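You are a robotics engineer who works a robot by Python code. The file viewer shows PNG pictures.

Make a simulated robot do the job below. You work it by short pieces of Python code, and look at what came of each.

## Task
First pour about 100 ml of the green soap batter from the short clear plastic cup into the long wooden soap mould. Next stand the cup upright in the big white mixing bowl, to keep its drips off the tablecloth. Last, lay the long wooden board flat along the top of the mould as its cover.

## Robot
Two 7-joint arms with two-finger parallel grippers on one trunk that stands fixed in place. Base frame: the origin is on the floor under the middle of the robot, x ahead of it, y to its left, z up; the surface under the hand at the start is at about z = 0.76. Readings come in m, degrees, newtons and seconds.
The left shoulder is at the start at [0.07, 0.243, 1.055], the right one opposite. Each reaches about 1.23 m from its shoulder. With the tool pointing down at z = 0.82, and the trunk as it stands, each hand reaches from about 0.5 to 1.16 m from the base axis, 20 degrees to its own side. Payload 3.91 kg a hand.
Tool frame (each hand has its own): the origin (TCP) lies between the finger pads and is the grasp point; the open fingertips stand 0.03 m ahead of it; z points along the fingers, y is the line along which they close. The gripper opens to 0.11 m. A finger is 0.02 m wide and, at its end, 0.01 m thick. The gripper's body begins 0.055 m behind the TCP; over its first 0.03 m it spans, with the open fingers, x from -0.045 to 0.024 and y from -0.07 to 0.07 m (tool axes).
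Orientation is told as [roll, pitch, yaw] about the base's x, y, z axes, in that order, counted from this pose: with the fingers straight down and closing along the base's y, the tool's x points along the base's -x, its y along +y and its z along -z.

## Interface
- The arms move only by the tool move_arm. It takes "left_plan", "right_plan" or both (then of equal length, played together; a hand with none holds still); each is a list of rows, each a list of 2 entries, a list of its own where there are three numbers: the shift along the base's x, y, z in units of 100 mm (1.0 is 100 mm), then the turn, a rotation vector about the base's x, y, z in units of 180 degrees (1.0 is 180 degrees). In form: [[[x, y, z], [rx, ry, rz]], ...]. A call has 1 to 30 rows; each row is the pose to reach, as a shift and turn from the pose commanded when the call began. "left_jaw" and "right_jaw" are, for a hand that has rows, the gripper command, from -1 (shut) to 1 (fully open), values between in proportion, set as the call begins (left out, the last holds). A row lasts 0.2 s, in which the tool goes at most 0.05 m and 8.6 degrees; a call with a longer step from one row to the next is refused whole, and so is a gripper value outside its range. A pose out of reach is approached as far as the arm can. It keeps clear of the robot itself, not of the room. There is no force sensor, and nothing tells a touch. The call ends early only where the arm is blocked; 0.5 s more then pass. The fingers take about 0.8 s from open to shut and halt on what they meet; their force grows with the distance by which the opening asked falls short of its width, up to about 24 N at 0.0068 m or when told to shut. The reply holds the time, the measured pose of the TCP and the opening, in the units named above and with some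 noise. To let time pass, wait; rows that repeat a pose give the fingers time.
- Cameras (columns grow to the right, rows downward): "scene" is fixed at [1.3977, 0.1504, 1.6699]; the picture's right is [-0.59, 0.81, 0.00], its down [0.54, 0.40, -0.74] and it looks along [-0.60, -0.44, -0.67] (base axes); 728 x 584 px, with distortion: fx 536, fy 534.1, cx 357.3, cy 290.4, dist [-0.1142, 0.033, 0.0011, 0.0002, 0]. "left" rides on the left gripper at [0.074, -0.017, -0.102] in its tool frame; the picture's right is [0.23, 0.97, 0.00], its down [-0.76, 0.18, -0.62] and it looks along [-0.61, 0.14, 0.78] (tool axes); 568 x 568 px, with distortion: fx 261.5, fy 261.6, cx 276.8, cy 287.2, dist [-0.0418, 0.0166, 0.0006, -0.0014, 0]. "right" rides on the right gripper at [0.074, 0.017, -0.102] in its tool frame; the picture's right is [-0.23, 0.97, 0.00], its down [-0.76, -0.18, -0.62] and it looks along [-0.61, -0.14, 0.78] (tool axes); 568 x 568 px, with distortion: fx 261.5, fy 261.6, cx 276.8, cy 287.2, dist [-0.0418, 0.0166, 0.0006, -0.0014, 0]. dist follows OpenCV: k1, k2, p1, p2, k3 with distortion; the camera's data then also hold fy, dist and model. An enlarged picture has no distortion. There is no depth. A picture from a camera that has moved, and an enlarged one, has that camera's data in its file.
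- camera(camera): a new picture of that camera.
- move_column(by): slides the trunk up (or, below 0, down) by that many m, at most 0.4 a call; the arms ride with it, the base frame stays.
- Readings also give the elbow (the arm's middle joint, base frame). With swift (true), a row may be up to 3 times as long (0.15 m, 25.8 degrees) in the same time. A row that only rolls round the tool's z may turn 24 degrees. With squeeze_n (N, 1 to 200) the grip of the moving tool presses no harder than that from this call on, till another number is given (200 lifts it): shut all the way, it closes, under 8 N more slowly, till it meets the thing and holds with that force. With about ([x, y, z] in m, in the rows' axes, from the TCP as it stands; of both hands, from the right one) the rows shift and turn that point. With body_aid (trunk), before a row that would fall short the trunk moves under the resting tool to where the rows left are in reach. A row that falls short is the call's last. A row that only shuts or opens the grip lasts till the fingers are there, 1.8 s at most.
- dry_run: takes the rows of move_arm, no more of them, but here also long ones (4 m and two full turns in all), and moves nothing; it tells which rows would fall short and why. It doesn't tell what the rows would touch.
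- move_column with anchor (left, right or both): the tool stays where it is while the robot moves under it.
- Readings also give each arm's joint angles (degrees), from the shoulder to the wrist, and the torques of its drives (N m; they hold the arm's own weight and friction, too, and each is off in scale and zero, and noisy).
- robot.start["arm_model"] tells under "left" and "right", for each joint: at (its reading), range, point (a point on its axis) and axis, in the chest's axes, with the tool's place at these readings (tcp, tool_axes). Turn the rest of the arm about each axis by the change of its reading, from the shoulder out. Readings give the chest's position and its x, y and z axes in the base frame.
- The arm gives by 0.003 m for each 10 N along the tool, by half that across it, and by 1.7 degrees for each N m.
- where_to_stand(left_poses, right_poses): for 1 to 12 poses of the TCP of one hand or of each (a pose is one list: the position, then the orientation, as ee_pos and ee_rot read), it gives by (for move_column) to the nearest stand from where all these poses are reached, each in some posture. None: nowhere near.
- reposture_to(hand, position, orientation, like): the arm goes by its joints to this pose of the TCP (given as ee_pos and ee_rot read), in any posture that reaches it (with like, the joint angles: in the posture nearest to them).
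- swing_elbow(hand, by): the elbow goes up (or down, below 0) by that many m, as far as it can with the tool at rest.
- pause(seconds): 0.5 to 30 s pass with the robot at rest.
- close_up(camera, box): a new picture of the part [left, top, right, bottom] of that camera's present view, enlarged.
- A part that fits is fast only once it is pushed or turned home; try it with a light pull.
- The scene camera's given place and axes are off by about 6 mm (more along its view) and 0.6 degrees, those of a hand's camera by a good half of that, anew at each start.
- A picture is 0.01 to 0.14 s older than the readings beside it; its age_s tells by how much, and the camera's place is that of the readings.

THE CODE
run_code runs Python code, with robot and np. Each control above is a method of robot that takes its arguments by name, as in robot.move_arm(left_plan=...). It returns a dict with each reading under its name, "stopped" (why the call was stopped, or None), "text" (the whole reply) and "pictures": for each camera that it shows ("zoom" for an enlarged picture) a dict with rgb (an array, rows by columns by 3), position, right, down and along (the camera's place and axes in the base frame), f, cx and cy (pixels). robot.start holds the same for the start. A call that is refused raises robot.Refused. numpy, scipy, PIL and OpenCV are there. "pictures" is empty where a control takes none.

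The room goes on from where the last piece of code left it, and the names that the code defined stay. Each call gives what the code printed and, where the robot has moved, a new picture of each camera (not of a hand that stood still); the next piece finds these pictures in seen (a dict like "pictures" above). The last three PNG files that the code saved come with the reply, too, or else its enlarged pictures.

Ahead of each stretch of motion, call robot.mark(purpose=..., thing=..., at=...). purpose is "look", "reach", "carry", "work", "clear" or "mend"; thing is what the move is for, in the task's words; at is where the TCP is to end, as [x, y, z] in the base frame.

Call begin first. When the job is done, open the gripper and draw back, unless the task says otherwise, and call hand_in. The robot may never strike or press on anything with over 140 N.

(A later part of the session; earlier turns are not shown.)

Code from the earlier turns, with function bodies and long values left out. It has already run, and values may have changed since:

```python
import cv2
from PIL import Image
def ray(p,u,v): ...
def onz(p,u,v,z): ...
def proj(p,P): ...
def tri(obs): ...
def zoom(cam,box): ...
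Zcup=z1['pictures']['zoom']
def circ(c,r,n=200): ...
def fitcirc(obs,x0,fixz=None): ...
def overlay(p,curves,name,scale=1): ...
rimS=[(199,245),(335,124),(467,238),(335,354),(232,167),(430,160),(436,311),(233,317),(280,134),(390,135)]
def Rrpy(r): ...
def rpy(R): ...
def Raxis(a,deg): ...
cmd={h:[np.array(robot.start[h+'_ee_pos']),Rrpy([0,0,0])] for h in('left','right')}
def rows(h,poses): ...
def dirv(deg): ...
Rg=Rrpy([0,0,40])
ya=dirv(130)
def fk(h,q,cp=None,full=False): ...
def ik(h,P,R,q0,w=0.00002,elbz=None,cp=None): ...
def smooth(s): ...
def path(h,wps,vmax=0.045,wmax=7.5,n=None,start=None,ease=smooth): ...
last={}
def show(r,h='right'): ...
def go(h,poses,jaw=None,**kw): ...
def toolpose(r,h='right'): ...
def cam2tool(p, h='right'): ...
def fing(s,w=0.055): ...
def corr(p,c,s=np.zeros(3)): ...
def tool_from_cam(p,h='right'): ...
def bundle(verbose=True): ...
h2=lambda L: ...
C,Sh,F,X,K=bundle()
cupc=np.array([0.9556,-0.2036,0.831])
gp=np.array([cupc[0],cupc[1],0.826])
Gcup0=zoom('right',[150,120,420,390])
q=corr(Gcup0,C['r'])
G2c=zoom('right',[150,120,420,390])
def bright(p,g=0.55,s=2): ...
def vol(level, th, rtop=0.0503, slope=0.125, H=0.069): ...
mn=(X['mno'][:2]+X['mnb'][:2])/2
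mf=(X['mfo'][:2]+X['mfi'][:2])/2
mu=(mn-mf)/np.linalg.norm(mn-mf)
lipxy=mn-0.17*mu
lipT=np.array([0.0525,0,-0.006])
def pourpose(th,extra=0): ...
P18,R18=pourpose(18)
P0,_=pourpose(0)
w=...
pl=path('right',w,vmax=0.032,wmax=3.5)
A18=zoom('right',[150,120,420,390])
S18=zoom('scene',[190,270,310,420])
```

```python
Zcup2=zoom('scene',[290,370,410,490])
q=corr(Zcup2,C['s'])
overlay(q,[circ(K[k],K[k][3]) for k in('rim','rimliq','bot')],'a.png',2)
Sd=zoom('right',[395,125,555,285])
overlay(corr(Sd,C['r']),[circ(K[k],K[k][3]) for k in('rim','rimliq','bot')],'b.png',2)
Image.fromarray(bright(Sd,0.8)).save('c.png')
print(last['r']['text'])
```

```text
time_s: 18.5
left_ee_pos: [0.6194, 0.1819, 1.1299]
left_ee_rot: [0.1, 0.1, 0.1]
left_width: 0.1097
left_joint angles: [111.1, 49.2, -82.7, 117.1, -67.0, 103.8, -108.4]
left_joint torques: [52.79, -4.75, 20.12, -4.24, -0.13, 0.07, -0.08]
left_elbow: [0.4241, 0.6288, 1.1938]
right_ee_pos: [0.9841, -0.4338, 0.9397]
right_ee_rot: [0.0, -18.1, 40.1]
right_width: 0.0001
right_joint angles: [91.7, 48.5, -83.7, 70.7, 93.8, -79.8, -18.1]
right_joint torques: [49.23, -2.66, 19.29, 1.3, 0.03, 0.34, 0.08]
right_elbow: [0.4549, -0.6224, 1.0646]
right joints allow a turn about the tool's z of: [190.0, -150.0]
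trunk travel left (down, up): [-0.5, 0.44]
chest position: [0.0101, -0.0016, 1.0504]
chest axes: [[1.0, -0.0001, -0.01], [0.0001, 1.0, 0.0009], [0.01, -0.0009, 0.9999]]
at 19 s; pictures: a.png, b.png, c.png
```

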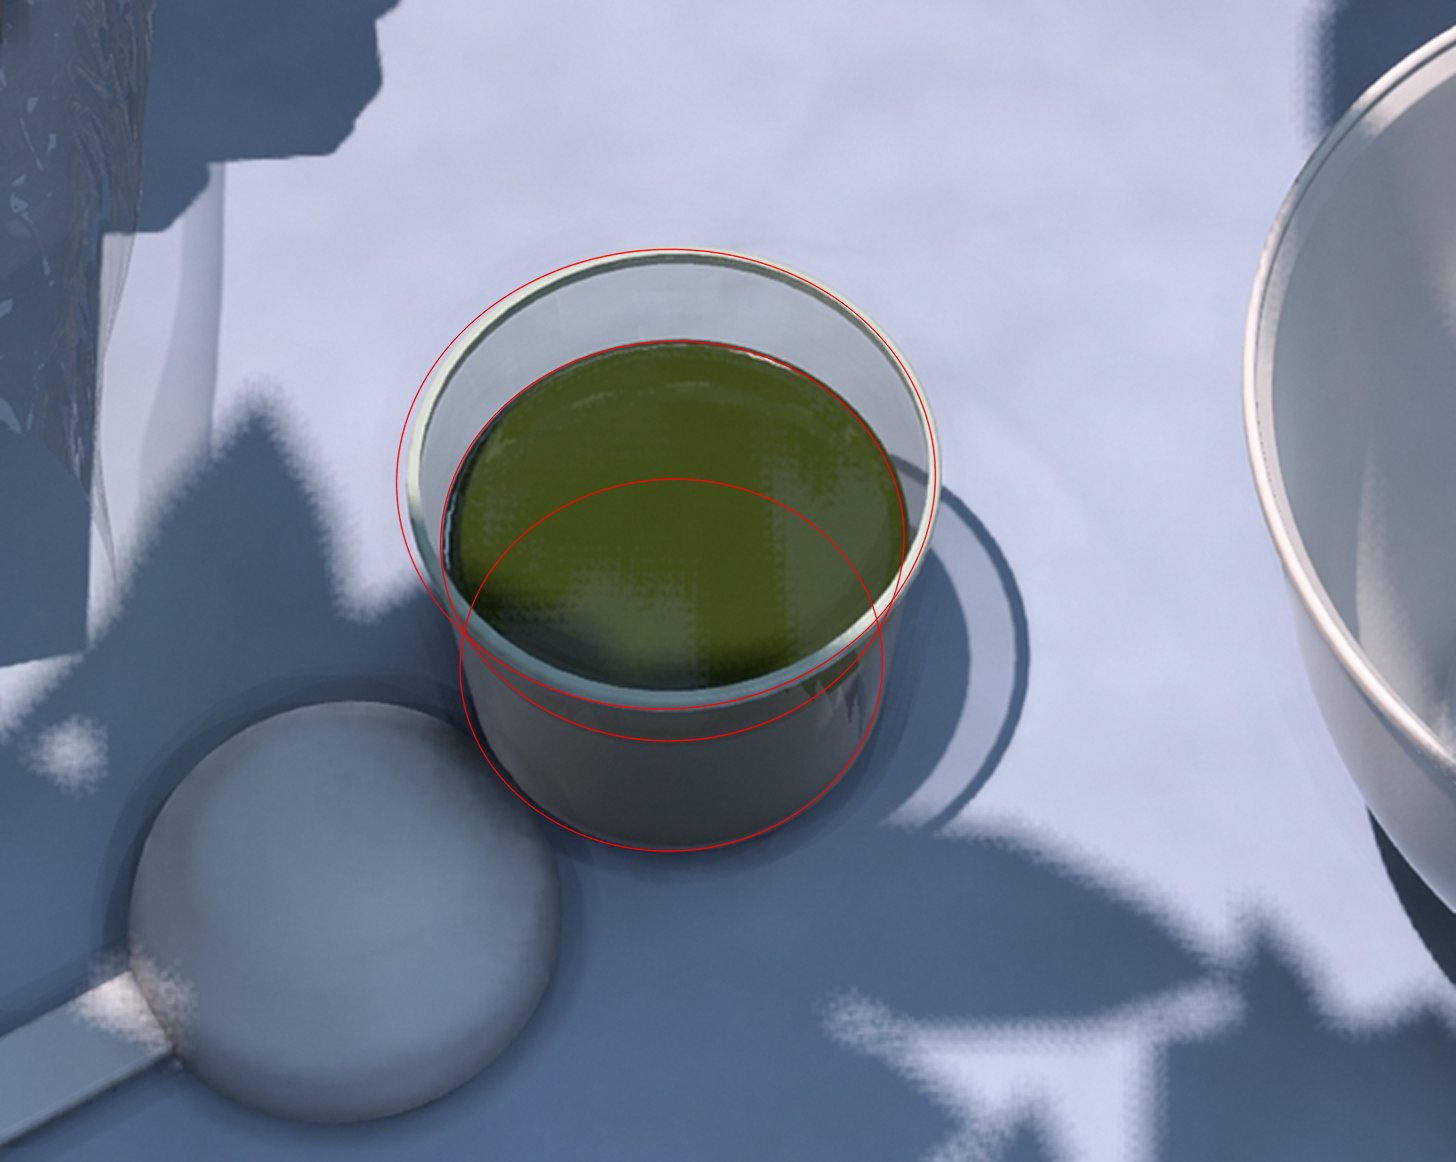

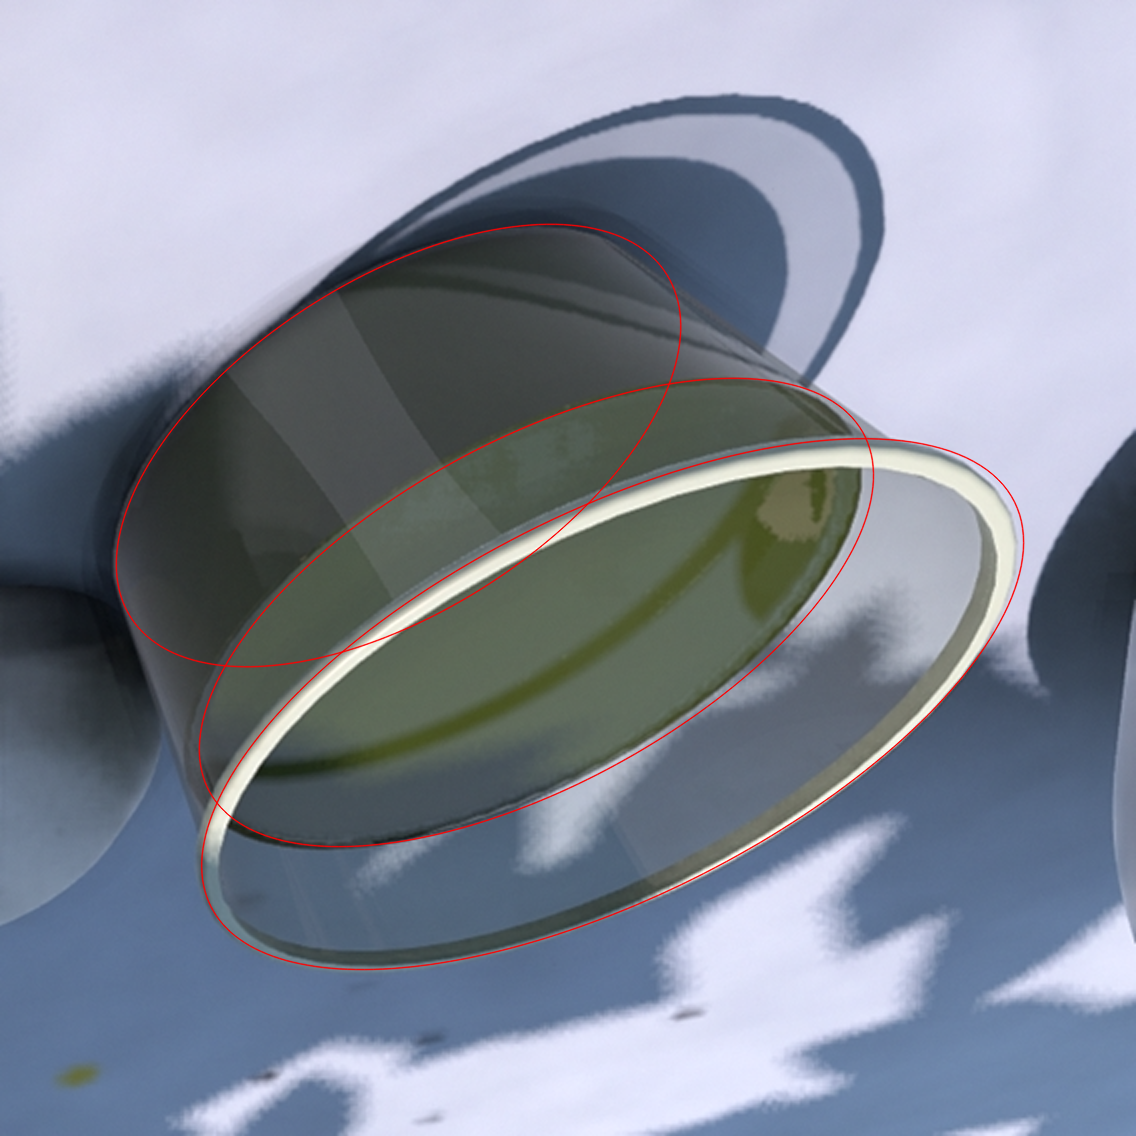

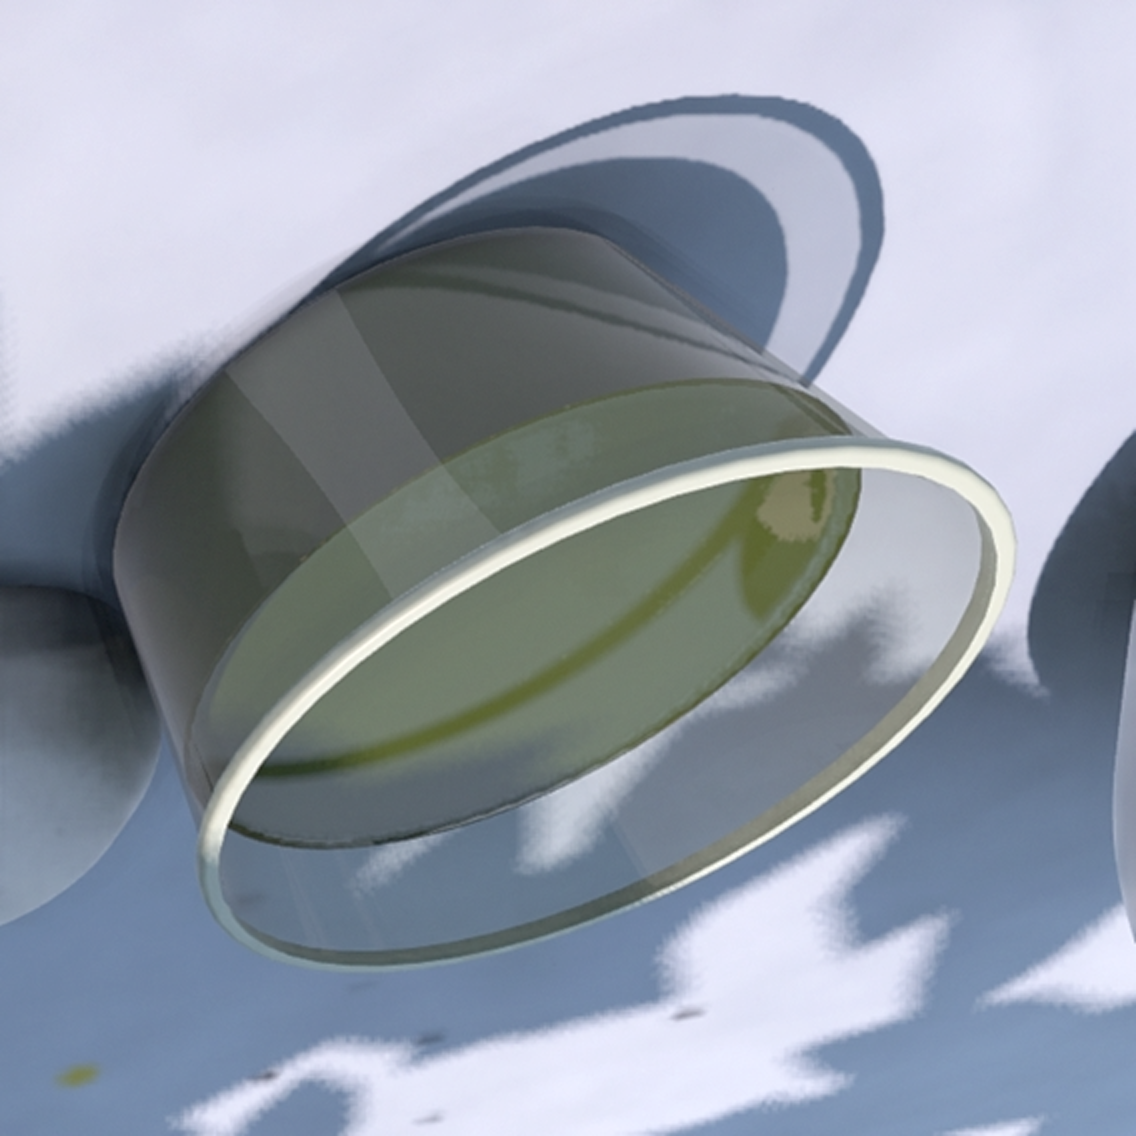

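```python
rimS2=h2([(408,490),(676,248),(941,476),(676,710),(474,334),(866,320),(878,622),(476,634)])
q0=corr(Zcup,C['s']);q1=corr(Zcup2,C['s'])
c_old,_=fitcirc([(q0,rimS)],[*cupc,0.0525],fixz=0.831);c_new,_=fitcirc([(q1,rimS2)],[*cupc,0.0525],fixz=0.831)
print(c_old,c_new)
cupc2=cupc+(c_new-c_old)[:3];print(cupc2)
gp=np.array([cupc2[0],cupc2[1],0.823])
pre=np.array([*(cupc2[:2]-0.047*dirv(40)[:2]),0.873])
mid=np.array([*(cupc2[:2]-0.022*dirv(40)[:2]),0.841])
w=[(np.array([0.93,-0.295,0.925]),Raxis(ya,-4)@Rg),(pre,Rg)]
pl=path('right',w,vmax=0.04,wmax=5,ease=lambda s:s*s*(2.5-1.5*s))
pl2=path('right',[(mid,Rg),(gp,Rg)],vmax=0.016,start=[pre,Rg],ease=lambda s:1-(1-s)**1.6)
for p,R in pl+pl2: print(p,np.round(np.degrees(np.arccos(np.clip(-R[2,2],-1,1))),1))
robot.mark(purpose='mend',thing='short clear plastic cup',at=list(map(float,gp)))
r=go('right',pl+pl2,jaw=1)
Gcup0b=zoom('right',[150,120,420,390])
Image.fromarray(bright(Gcup0b,0.7)).save('a.png')
```

```text
[ 0.9553 -0.2036  0.831   0.0523] [ 0.9545 -0.2022  0.831   0.052 ]
[ 0.9548 -0.2022  0.831 ]
[ 0.9805 -0.425   0.9397] 17.0
[ 0.9698 -0.4025  0.9391] 14.4
[ 0.9558 -0.3714  0.9369] 11.0
[ 0.9422 -0.3364  0.9327] 7.5
[ 0.9317 -0.3018  0.9265] 4.5
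[ 0.9247 -0.2712  0.913 ] 2.3
[ 0.9205 -0.2475  0.8903] 0.8
[ 0.9188 -0.2324  0.873 ] 0.0
[ 0.9253 -0.2269  0.8602] 0.0
[ 0.9318 -0.2214  0.8496] 0.0
[ 0.938  -0.2162  0.8408] 0.0
[ 0.9438 -0.2113  0.8338] 0.0
[ 0.9489 -0.2071  0.8285] 0.0
[ 0.9528 -0.2038  0.8248] 0.0
[ 0.9548 -0.2022  0.823 ] 0.0
t 22.6 stopped None pos [0.9558, -0.2006, 0.8239] rot [-0.1, 0.1, 40.0] w 0.1101 q [88.4, 32.6, -90.7, 73.9, 88.6, -87.7, 1.4] elbow [0.5454, -0.5002, 1.0404] chest [0.0118, 0.0012, 1.0536]
   cmd [ 0.9548 -0.2022  0.823 ] [ 0.  0. 40.] tau [54.53, -1.14, 19.87, 0.86, 0.03, 0.21, 0.1]
at 23 s; pictures: scene, right, a.png
```

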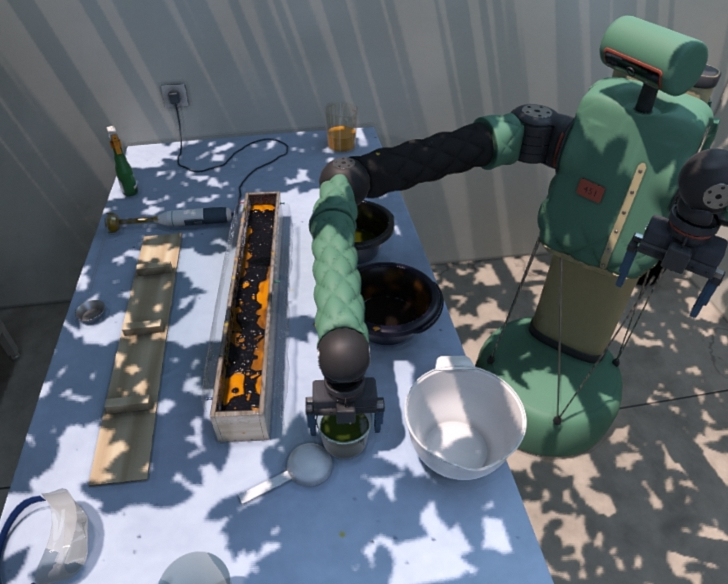

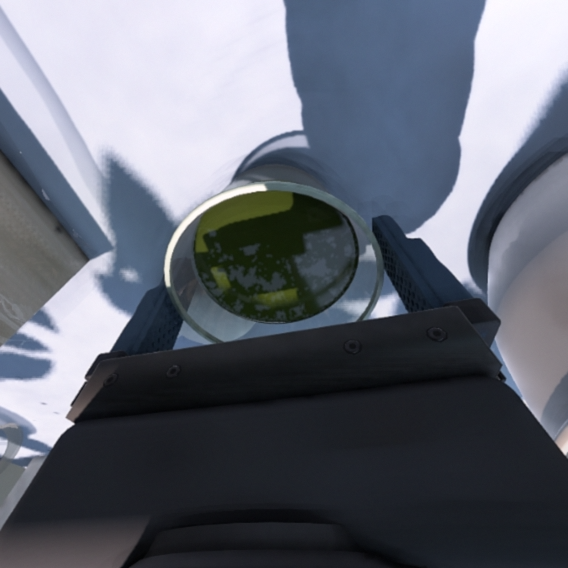

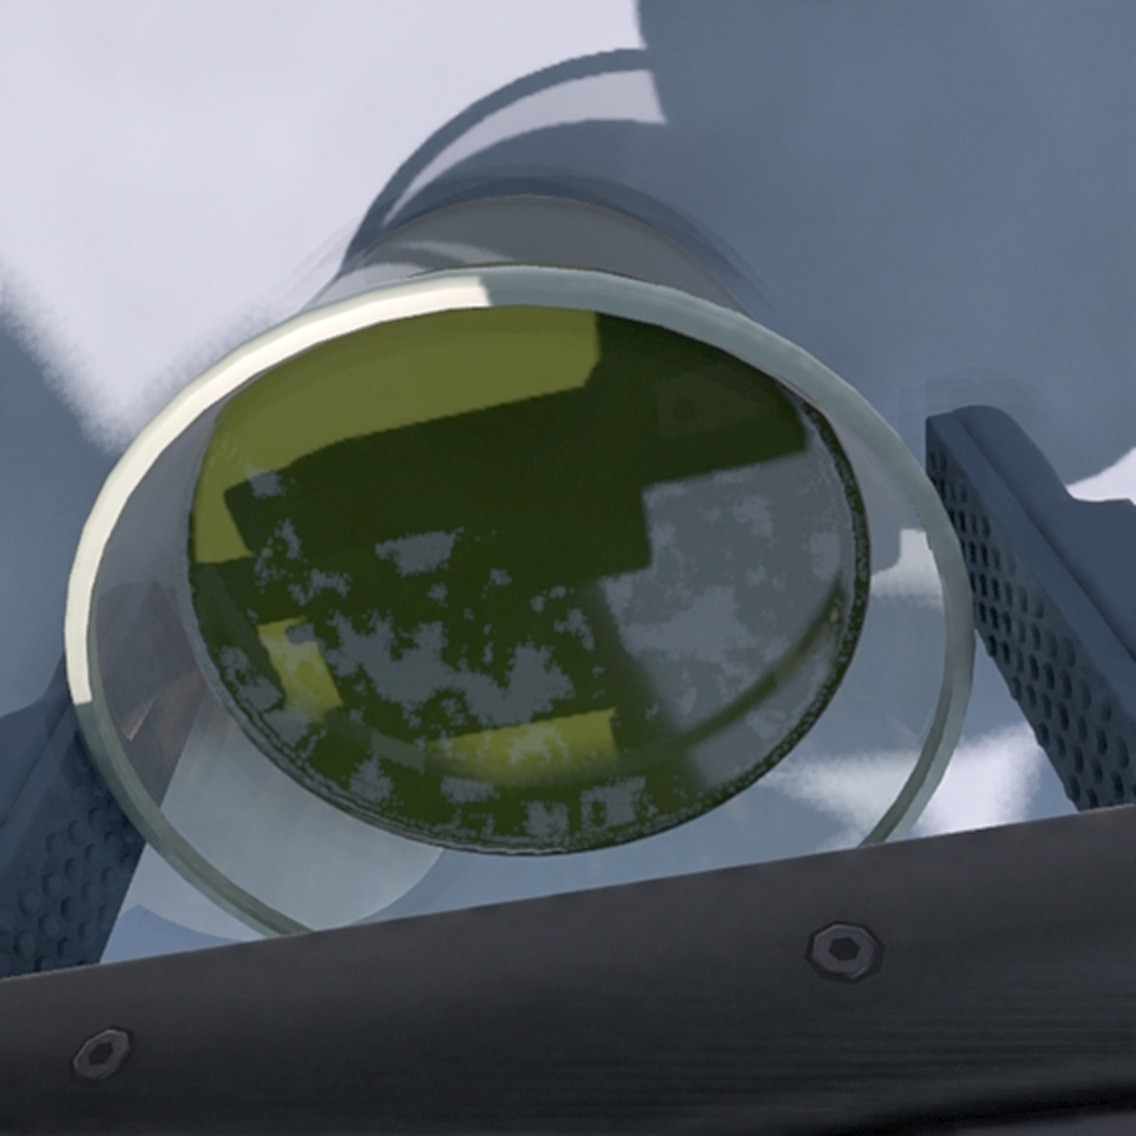

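```python
r=go('right',[(gp,Rg)],jaw=-1,squeeze_n=9)
Gb=zoom('right',[150,120,420,390])
Image.fromarray(bright(Gb,0.7)).save('a.png')
Sb=zoom('scene',[295,370,395,465]);Image.fromarray(bright(Sb,0.7)).save('b.png')
```

```text
t 24.3 stopped None pos [0.9559, -0.2002, 0.8244] rot [-0.2, 0.1, 40.0] w 0.0989 q [88.4, 32.6, -90.6, 74.0, 88.5, -87.8, 1.5] elbow [0.5454, -0.5002, 1.0404] chest [0.0115, 0.0014, 1.0536]
   cmd [ 0.9548 -0.2022  0.823 ] [ 0.  0. 40.] tau [53.1, 0.03, 19.36, -0.29, 0.04, 0.19, -0.06]
at 24 s; pictures: scene, right, a.png, b.png
```

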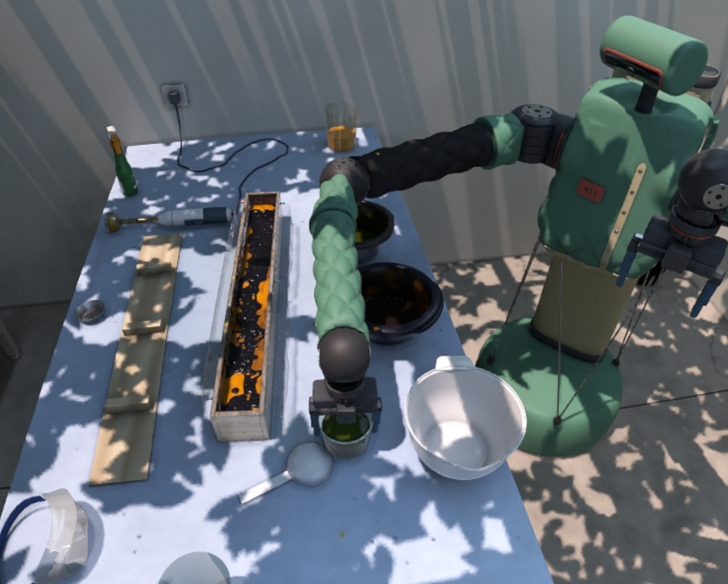

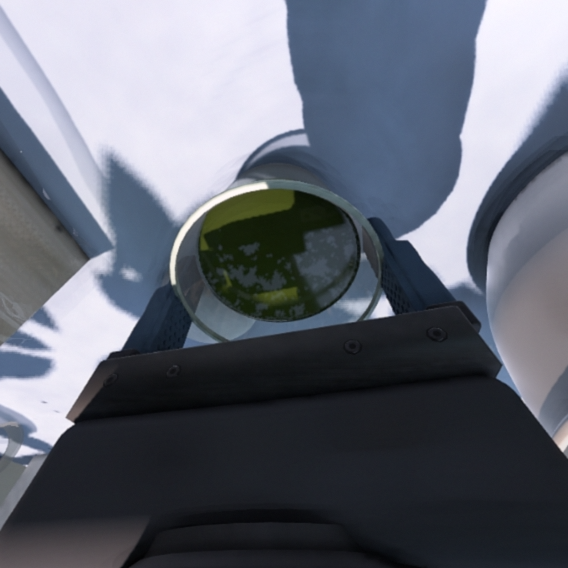

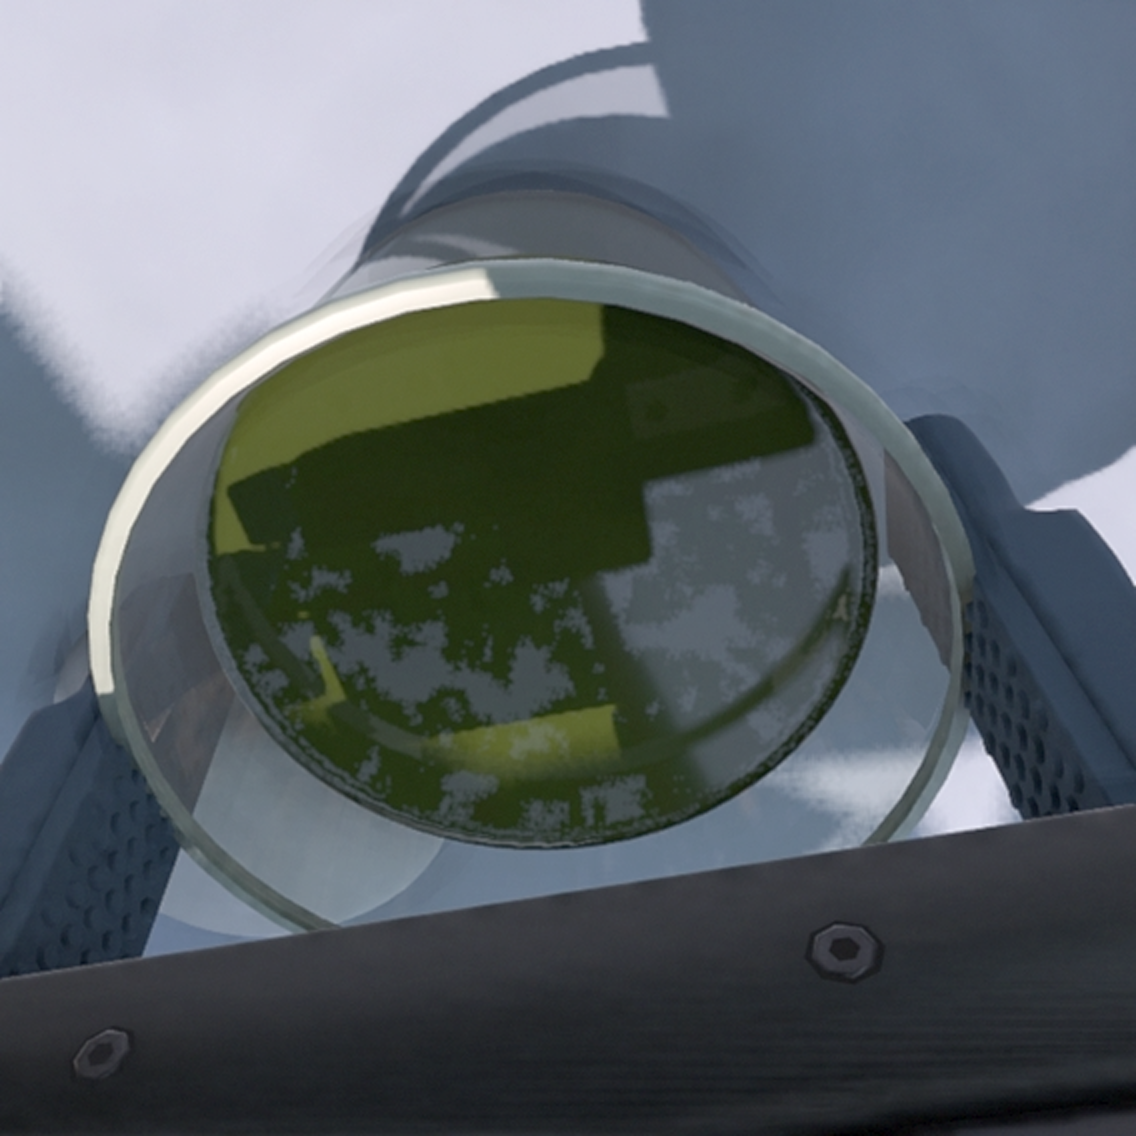

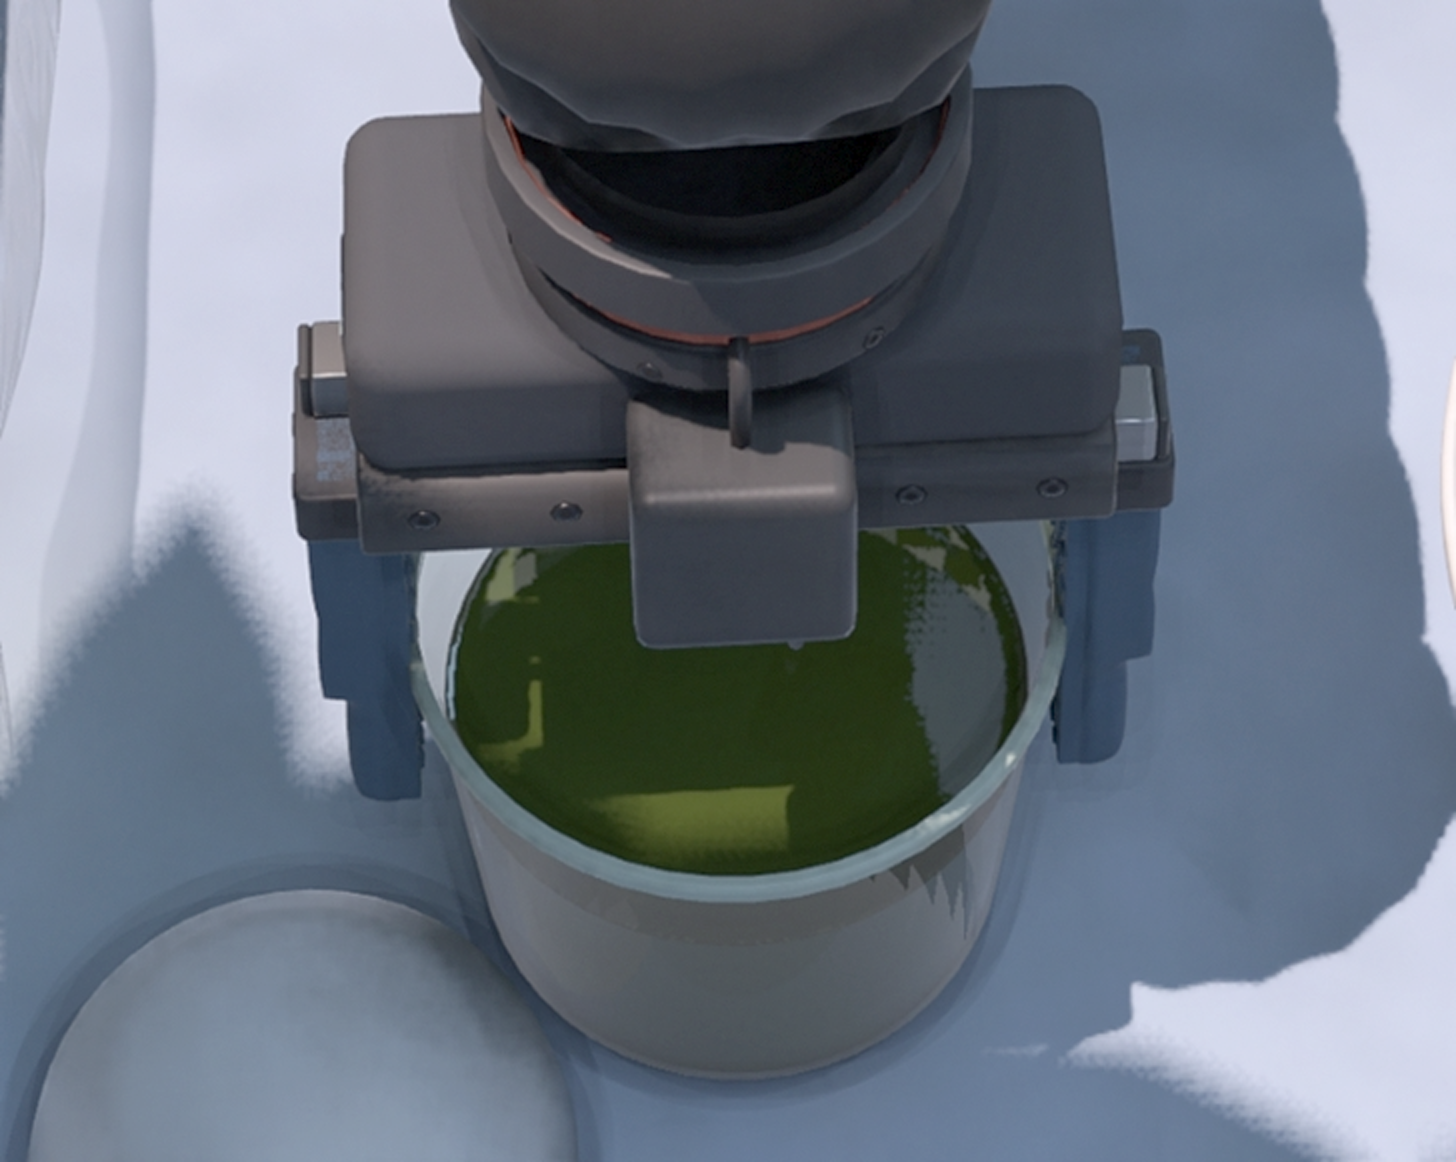

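```python
pl=[(gp+[0,0,z],Rg) for z in (0.002,0.005,0.008)]
r=go('right',pl)
Gc=zoom('right',[150,120,420,390])
Image.fromarray(bright(Gc,0.7)).save('a.png')
Sc=zoom('scene',[295,370,395,465]);Image.fromarray(bright(Sc,0.7)).save('b.png')
```

```text
t 25.8 stopped None pos [0.954, -0.2012, 0.8301] rot [0.0, 0.0, 39.9] w 0.0988 q [88.6, 32.7, -90.2, 74.2, 88.7, -88.4, 1.5] elbow [0.5463, -0.5029, 1.0427] chest [0.0121, 0.0012, 1.0536]
   cmd [ 0.9548 -0.2022  0.831 ] [ 0.  0. 40.] tau [56.61, 0.29, 21.09, -0.2, -0.09, -0.15, -0.2]
at 26 s; pictures: scene, right, a.png, b.png
```

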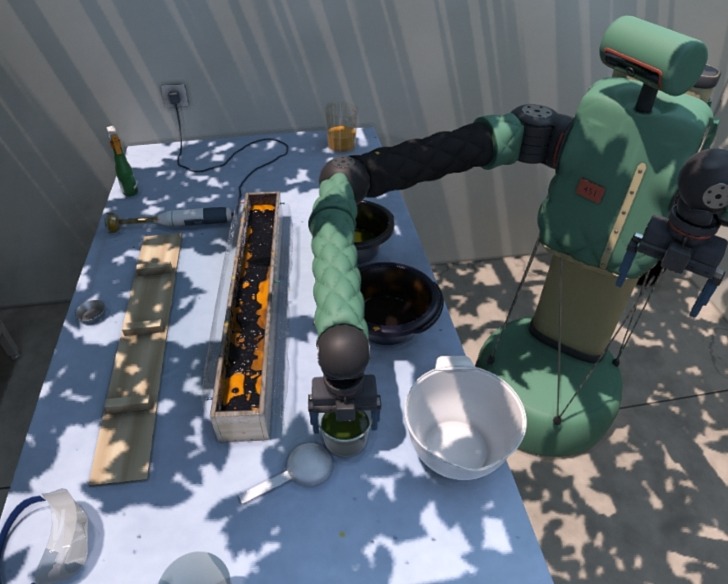

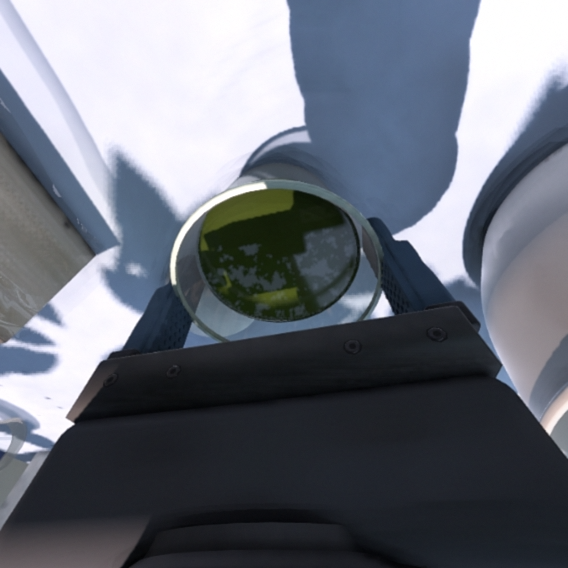

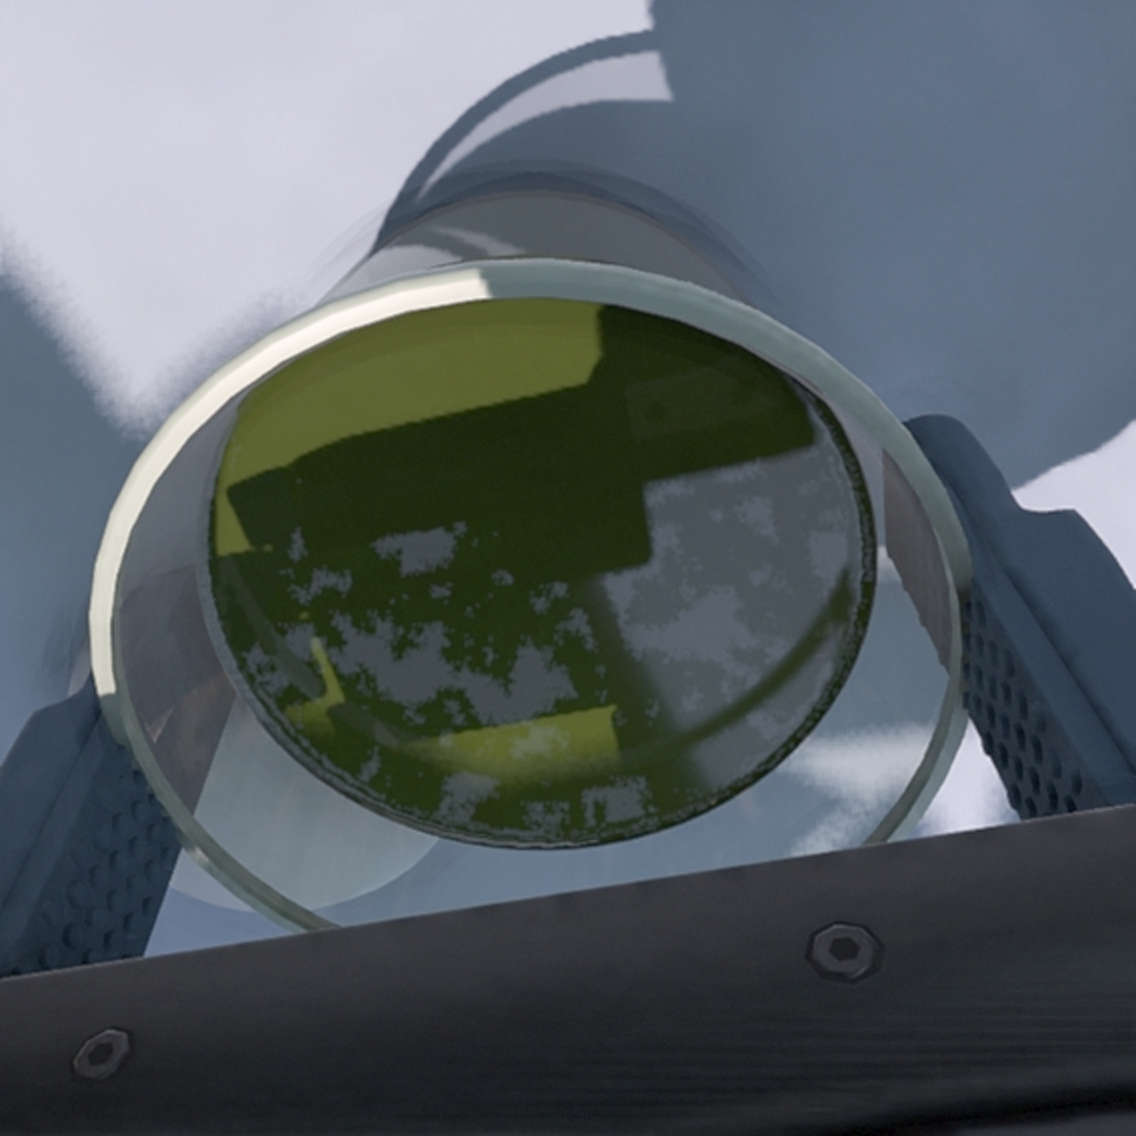

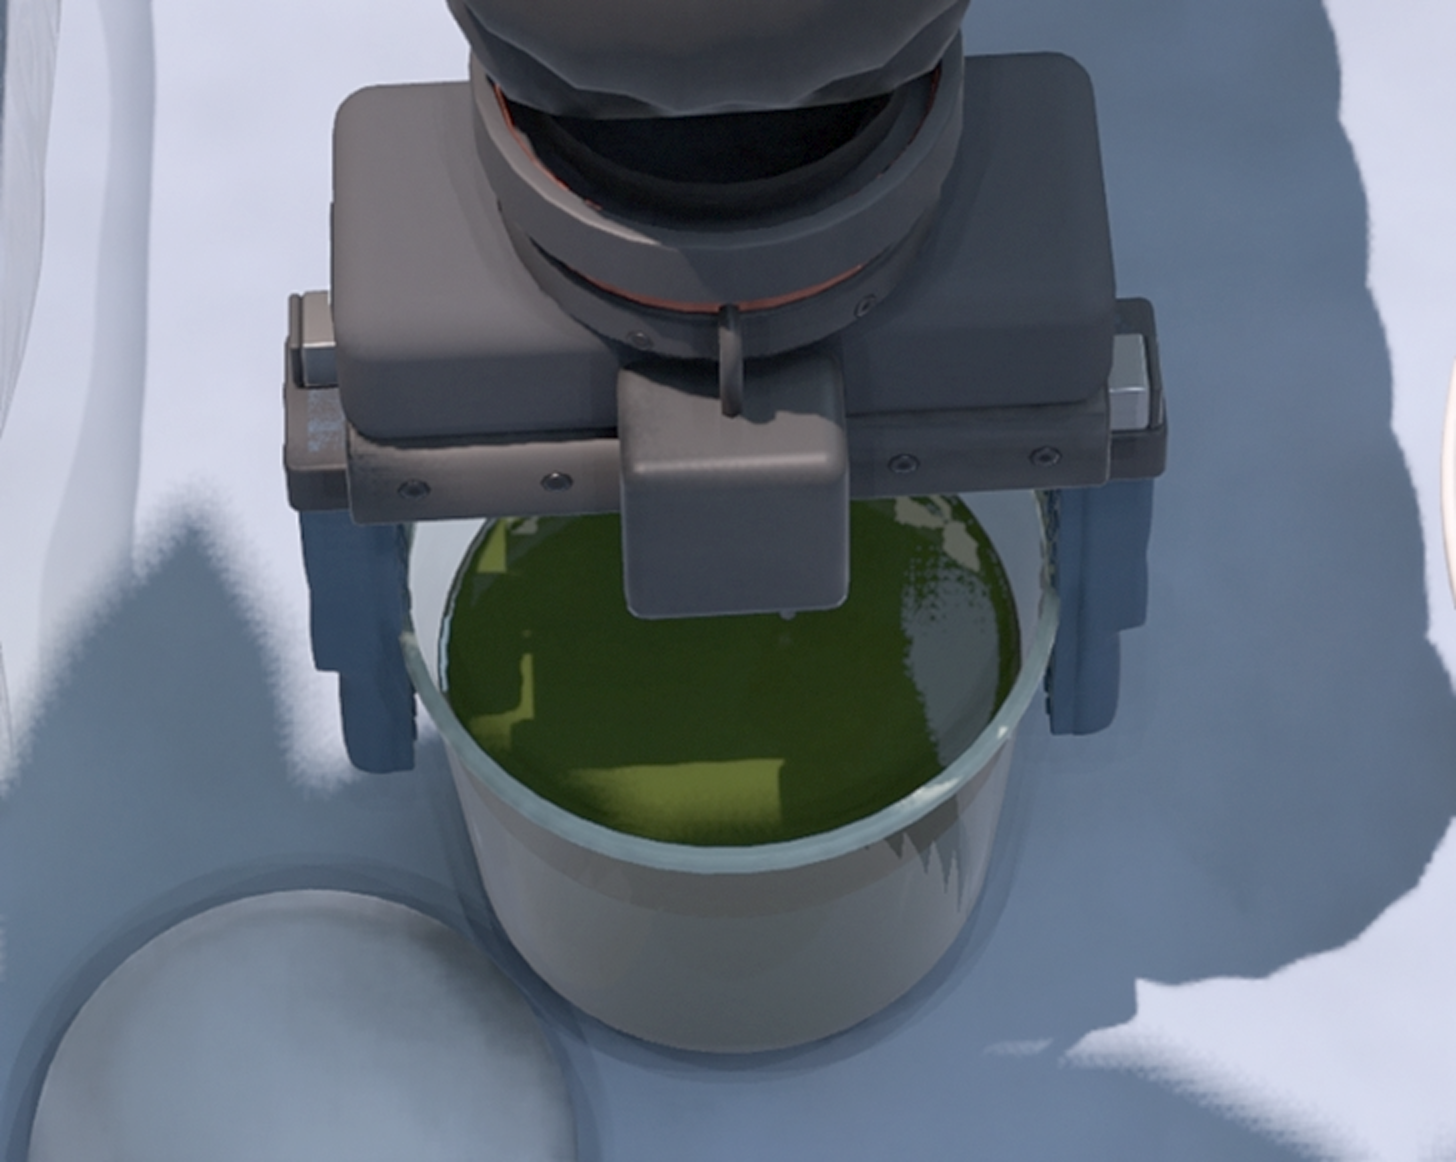

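```python
lipT=np.array([0.0525,0,-0.0075])
P18,R18=pourpose(18);P0,_=pourpose(0)
robot.mark(purpose='carry',thing='short clear plastic cup',at=list(map(float,P18)))
pl=path('right',[(gp+[-0.003,-0.003,0.035],Raxis(ya,-9)@Rg)],vmax=0.01,wmax=3)
print(len(pl))
r=go('right',pl)
Gd=zoom('right',[150,120,420,390])
Image.fromarray(bright(Gd,0.7)).save('a.png')
```

```text
5
t 27.3 stopped None pos [0.9522, -0.2053, 0.8577] rot [0.0, -8.9, 40.1] w 0.0987 q [88.7, 36.6, -87.9, 79.3, 87.9, -81.8, 2.7] elbow [0.5271, -0.536, 1.0458] chest [0.0115, 0.0009, 1.0543]
   cmd [ 0.9518 -0.2052  0.858 ] [ 0. -9. 40.] tau [56.56, 0.42, 20.42, 1.57, -0.05, 0.4, -0.11]
at 27 s; pictures: scene, right, a.png
```

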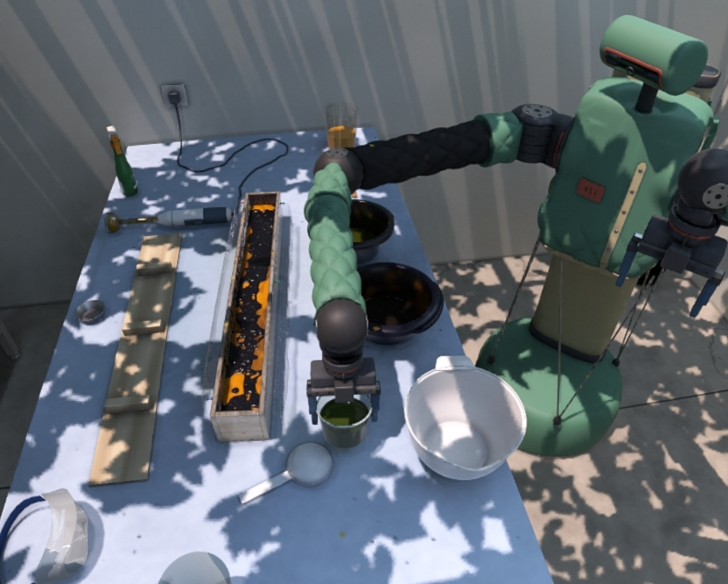

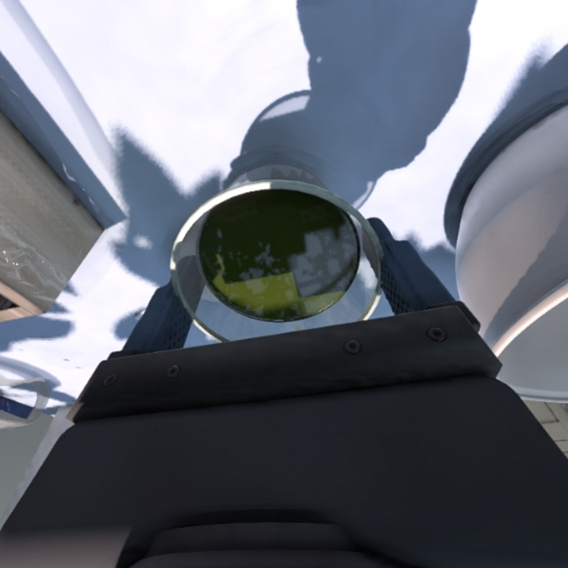

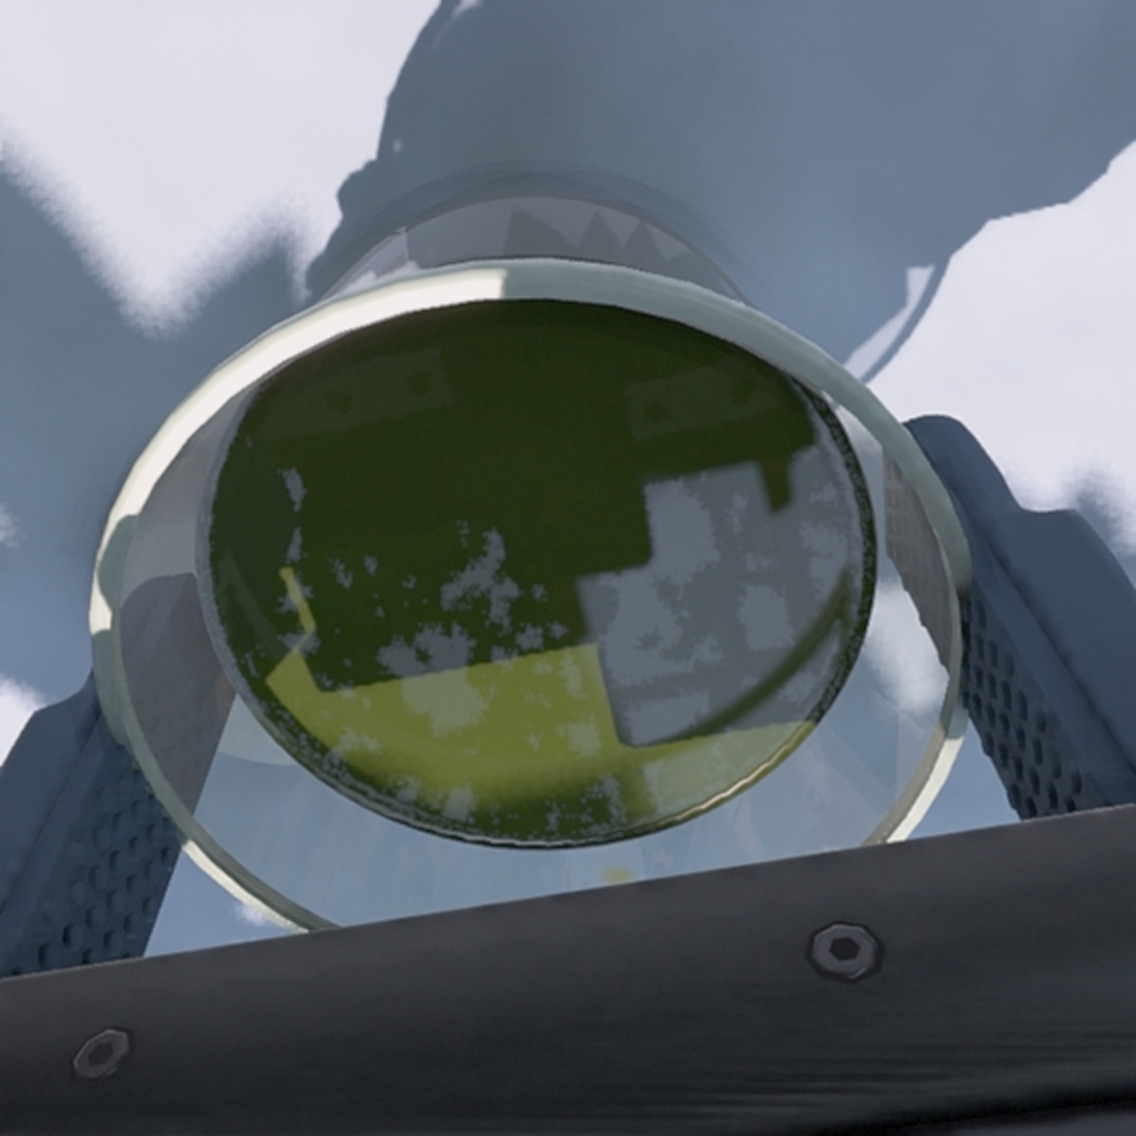

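```python
P20,R20=pourpose(20)
c0=cmd['right'][0]
w=[(np.array([*(c0[:2]+0.05*(P0[:2]-c0[:2])),0.90]),Raxis(ya,-9)@Rg),(np.array([*(c0[:2]+0.2*(P0[:2]-c0[:2])),0.934]),Raxis(ya,-9)@Rg),(np.array([*(c0[:2]+0.6*(P0[:2]-c0[:2])),0.946]),Raxis(ya,-10)@Rg),(P20,R20)]
pl=path('right',w,vmax=0.024,wmax=3)
print(len(pl))
robot.mark(purpose='carry',thing='short clear plastic cup',at=list(map(float,P20)))
r=go('right',pl)
A20=zoom('right',[150,120,420,390])
Image.fromarray(bright(A20,0.7)).save('a.png')
S20=zoom('scene',[190,270,310,420]);Image.fromarray(bright(S20,0.8,1.5)).save('b.png')
```

```text
19
t 32.9 stopped None pos [0.9849, -0.4337, 0.9395] rot [0.2, -20.1, 39.8] w 0.0987 q [89.1, 49.0, -80.6, 71.6, 92.5, -78.4, -17.8] elbow [0.4524, -0.6276, 1.0576] chest [0.0107, -0.0009, 1.0598]
   cmd [ 0.9849 -0.4335  0.939 ] [  0. -20.  40.] tau [49.93, 0.46, 22.74, 2.53, 0.14, 0.45, -0.13]
at 35 s; pictures: scene, right, a.png, b.png
```

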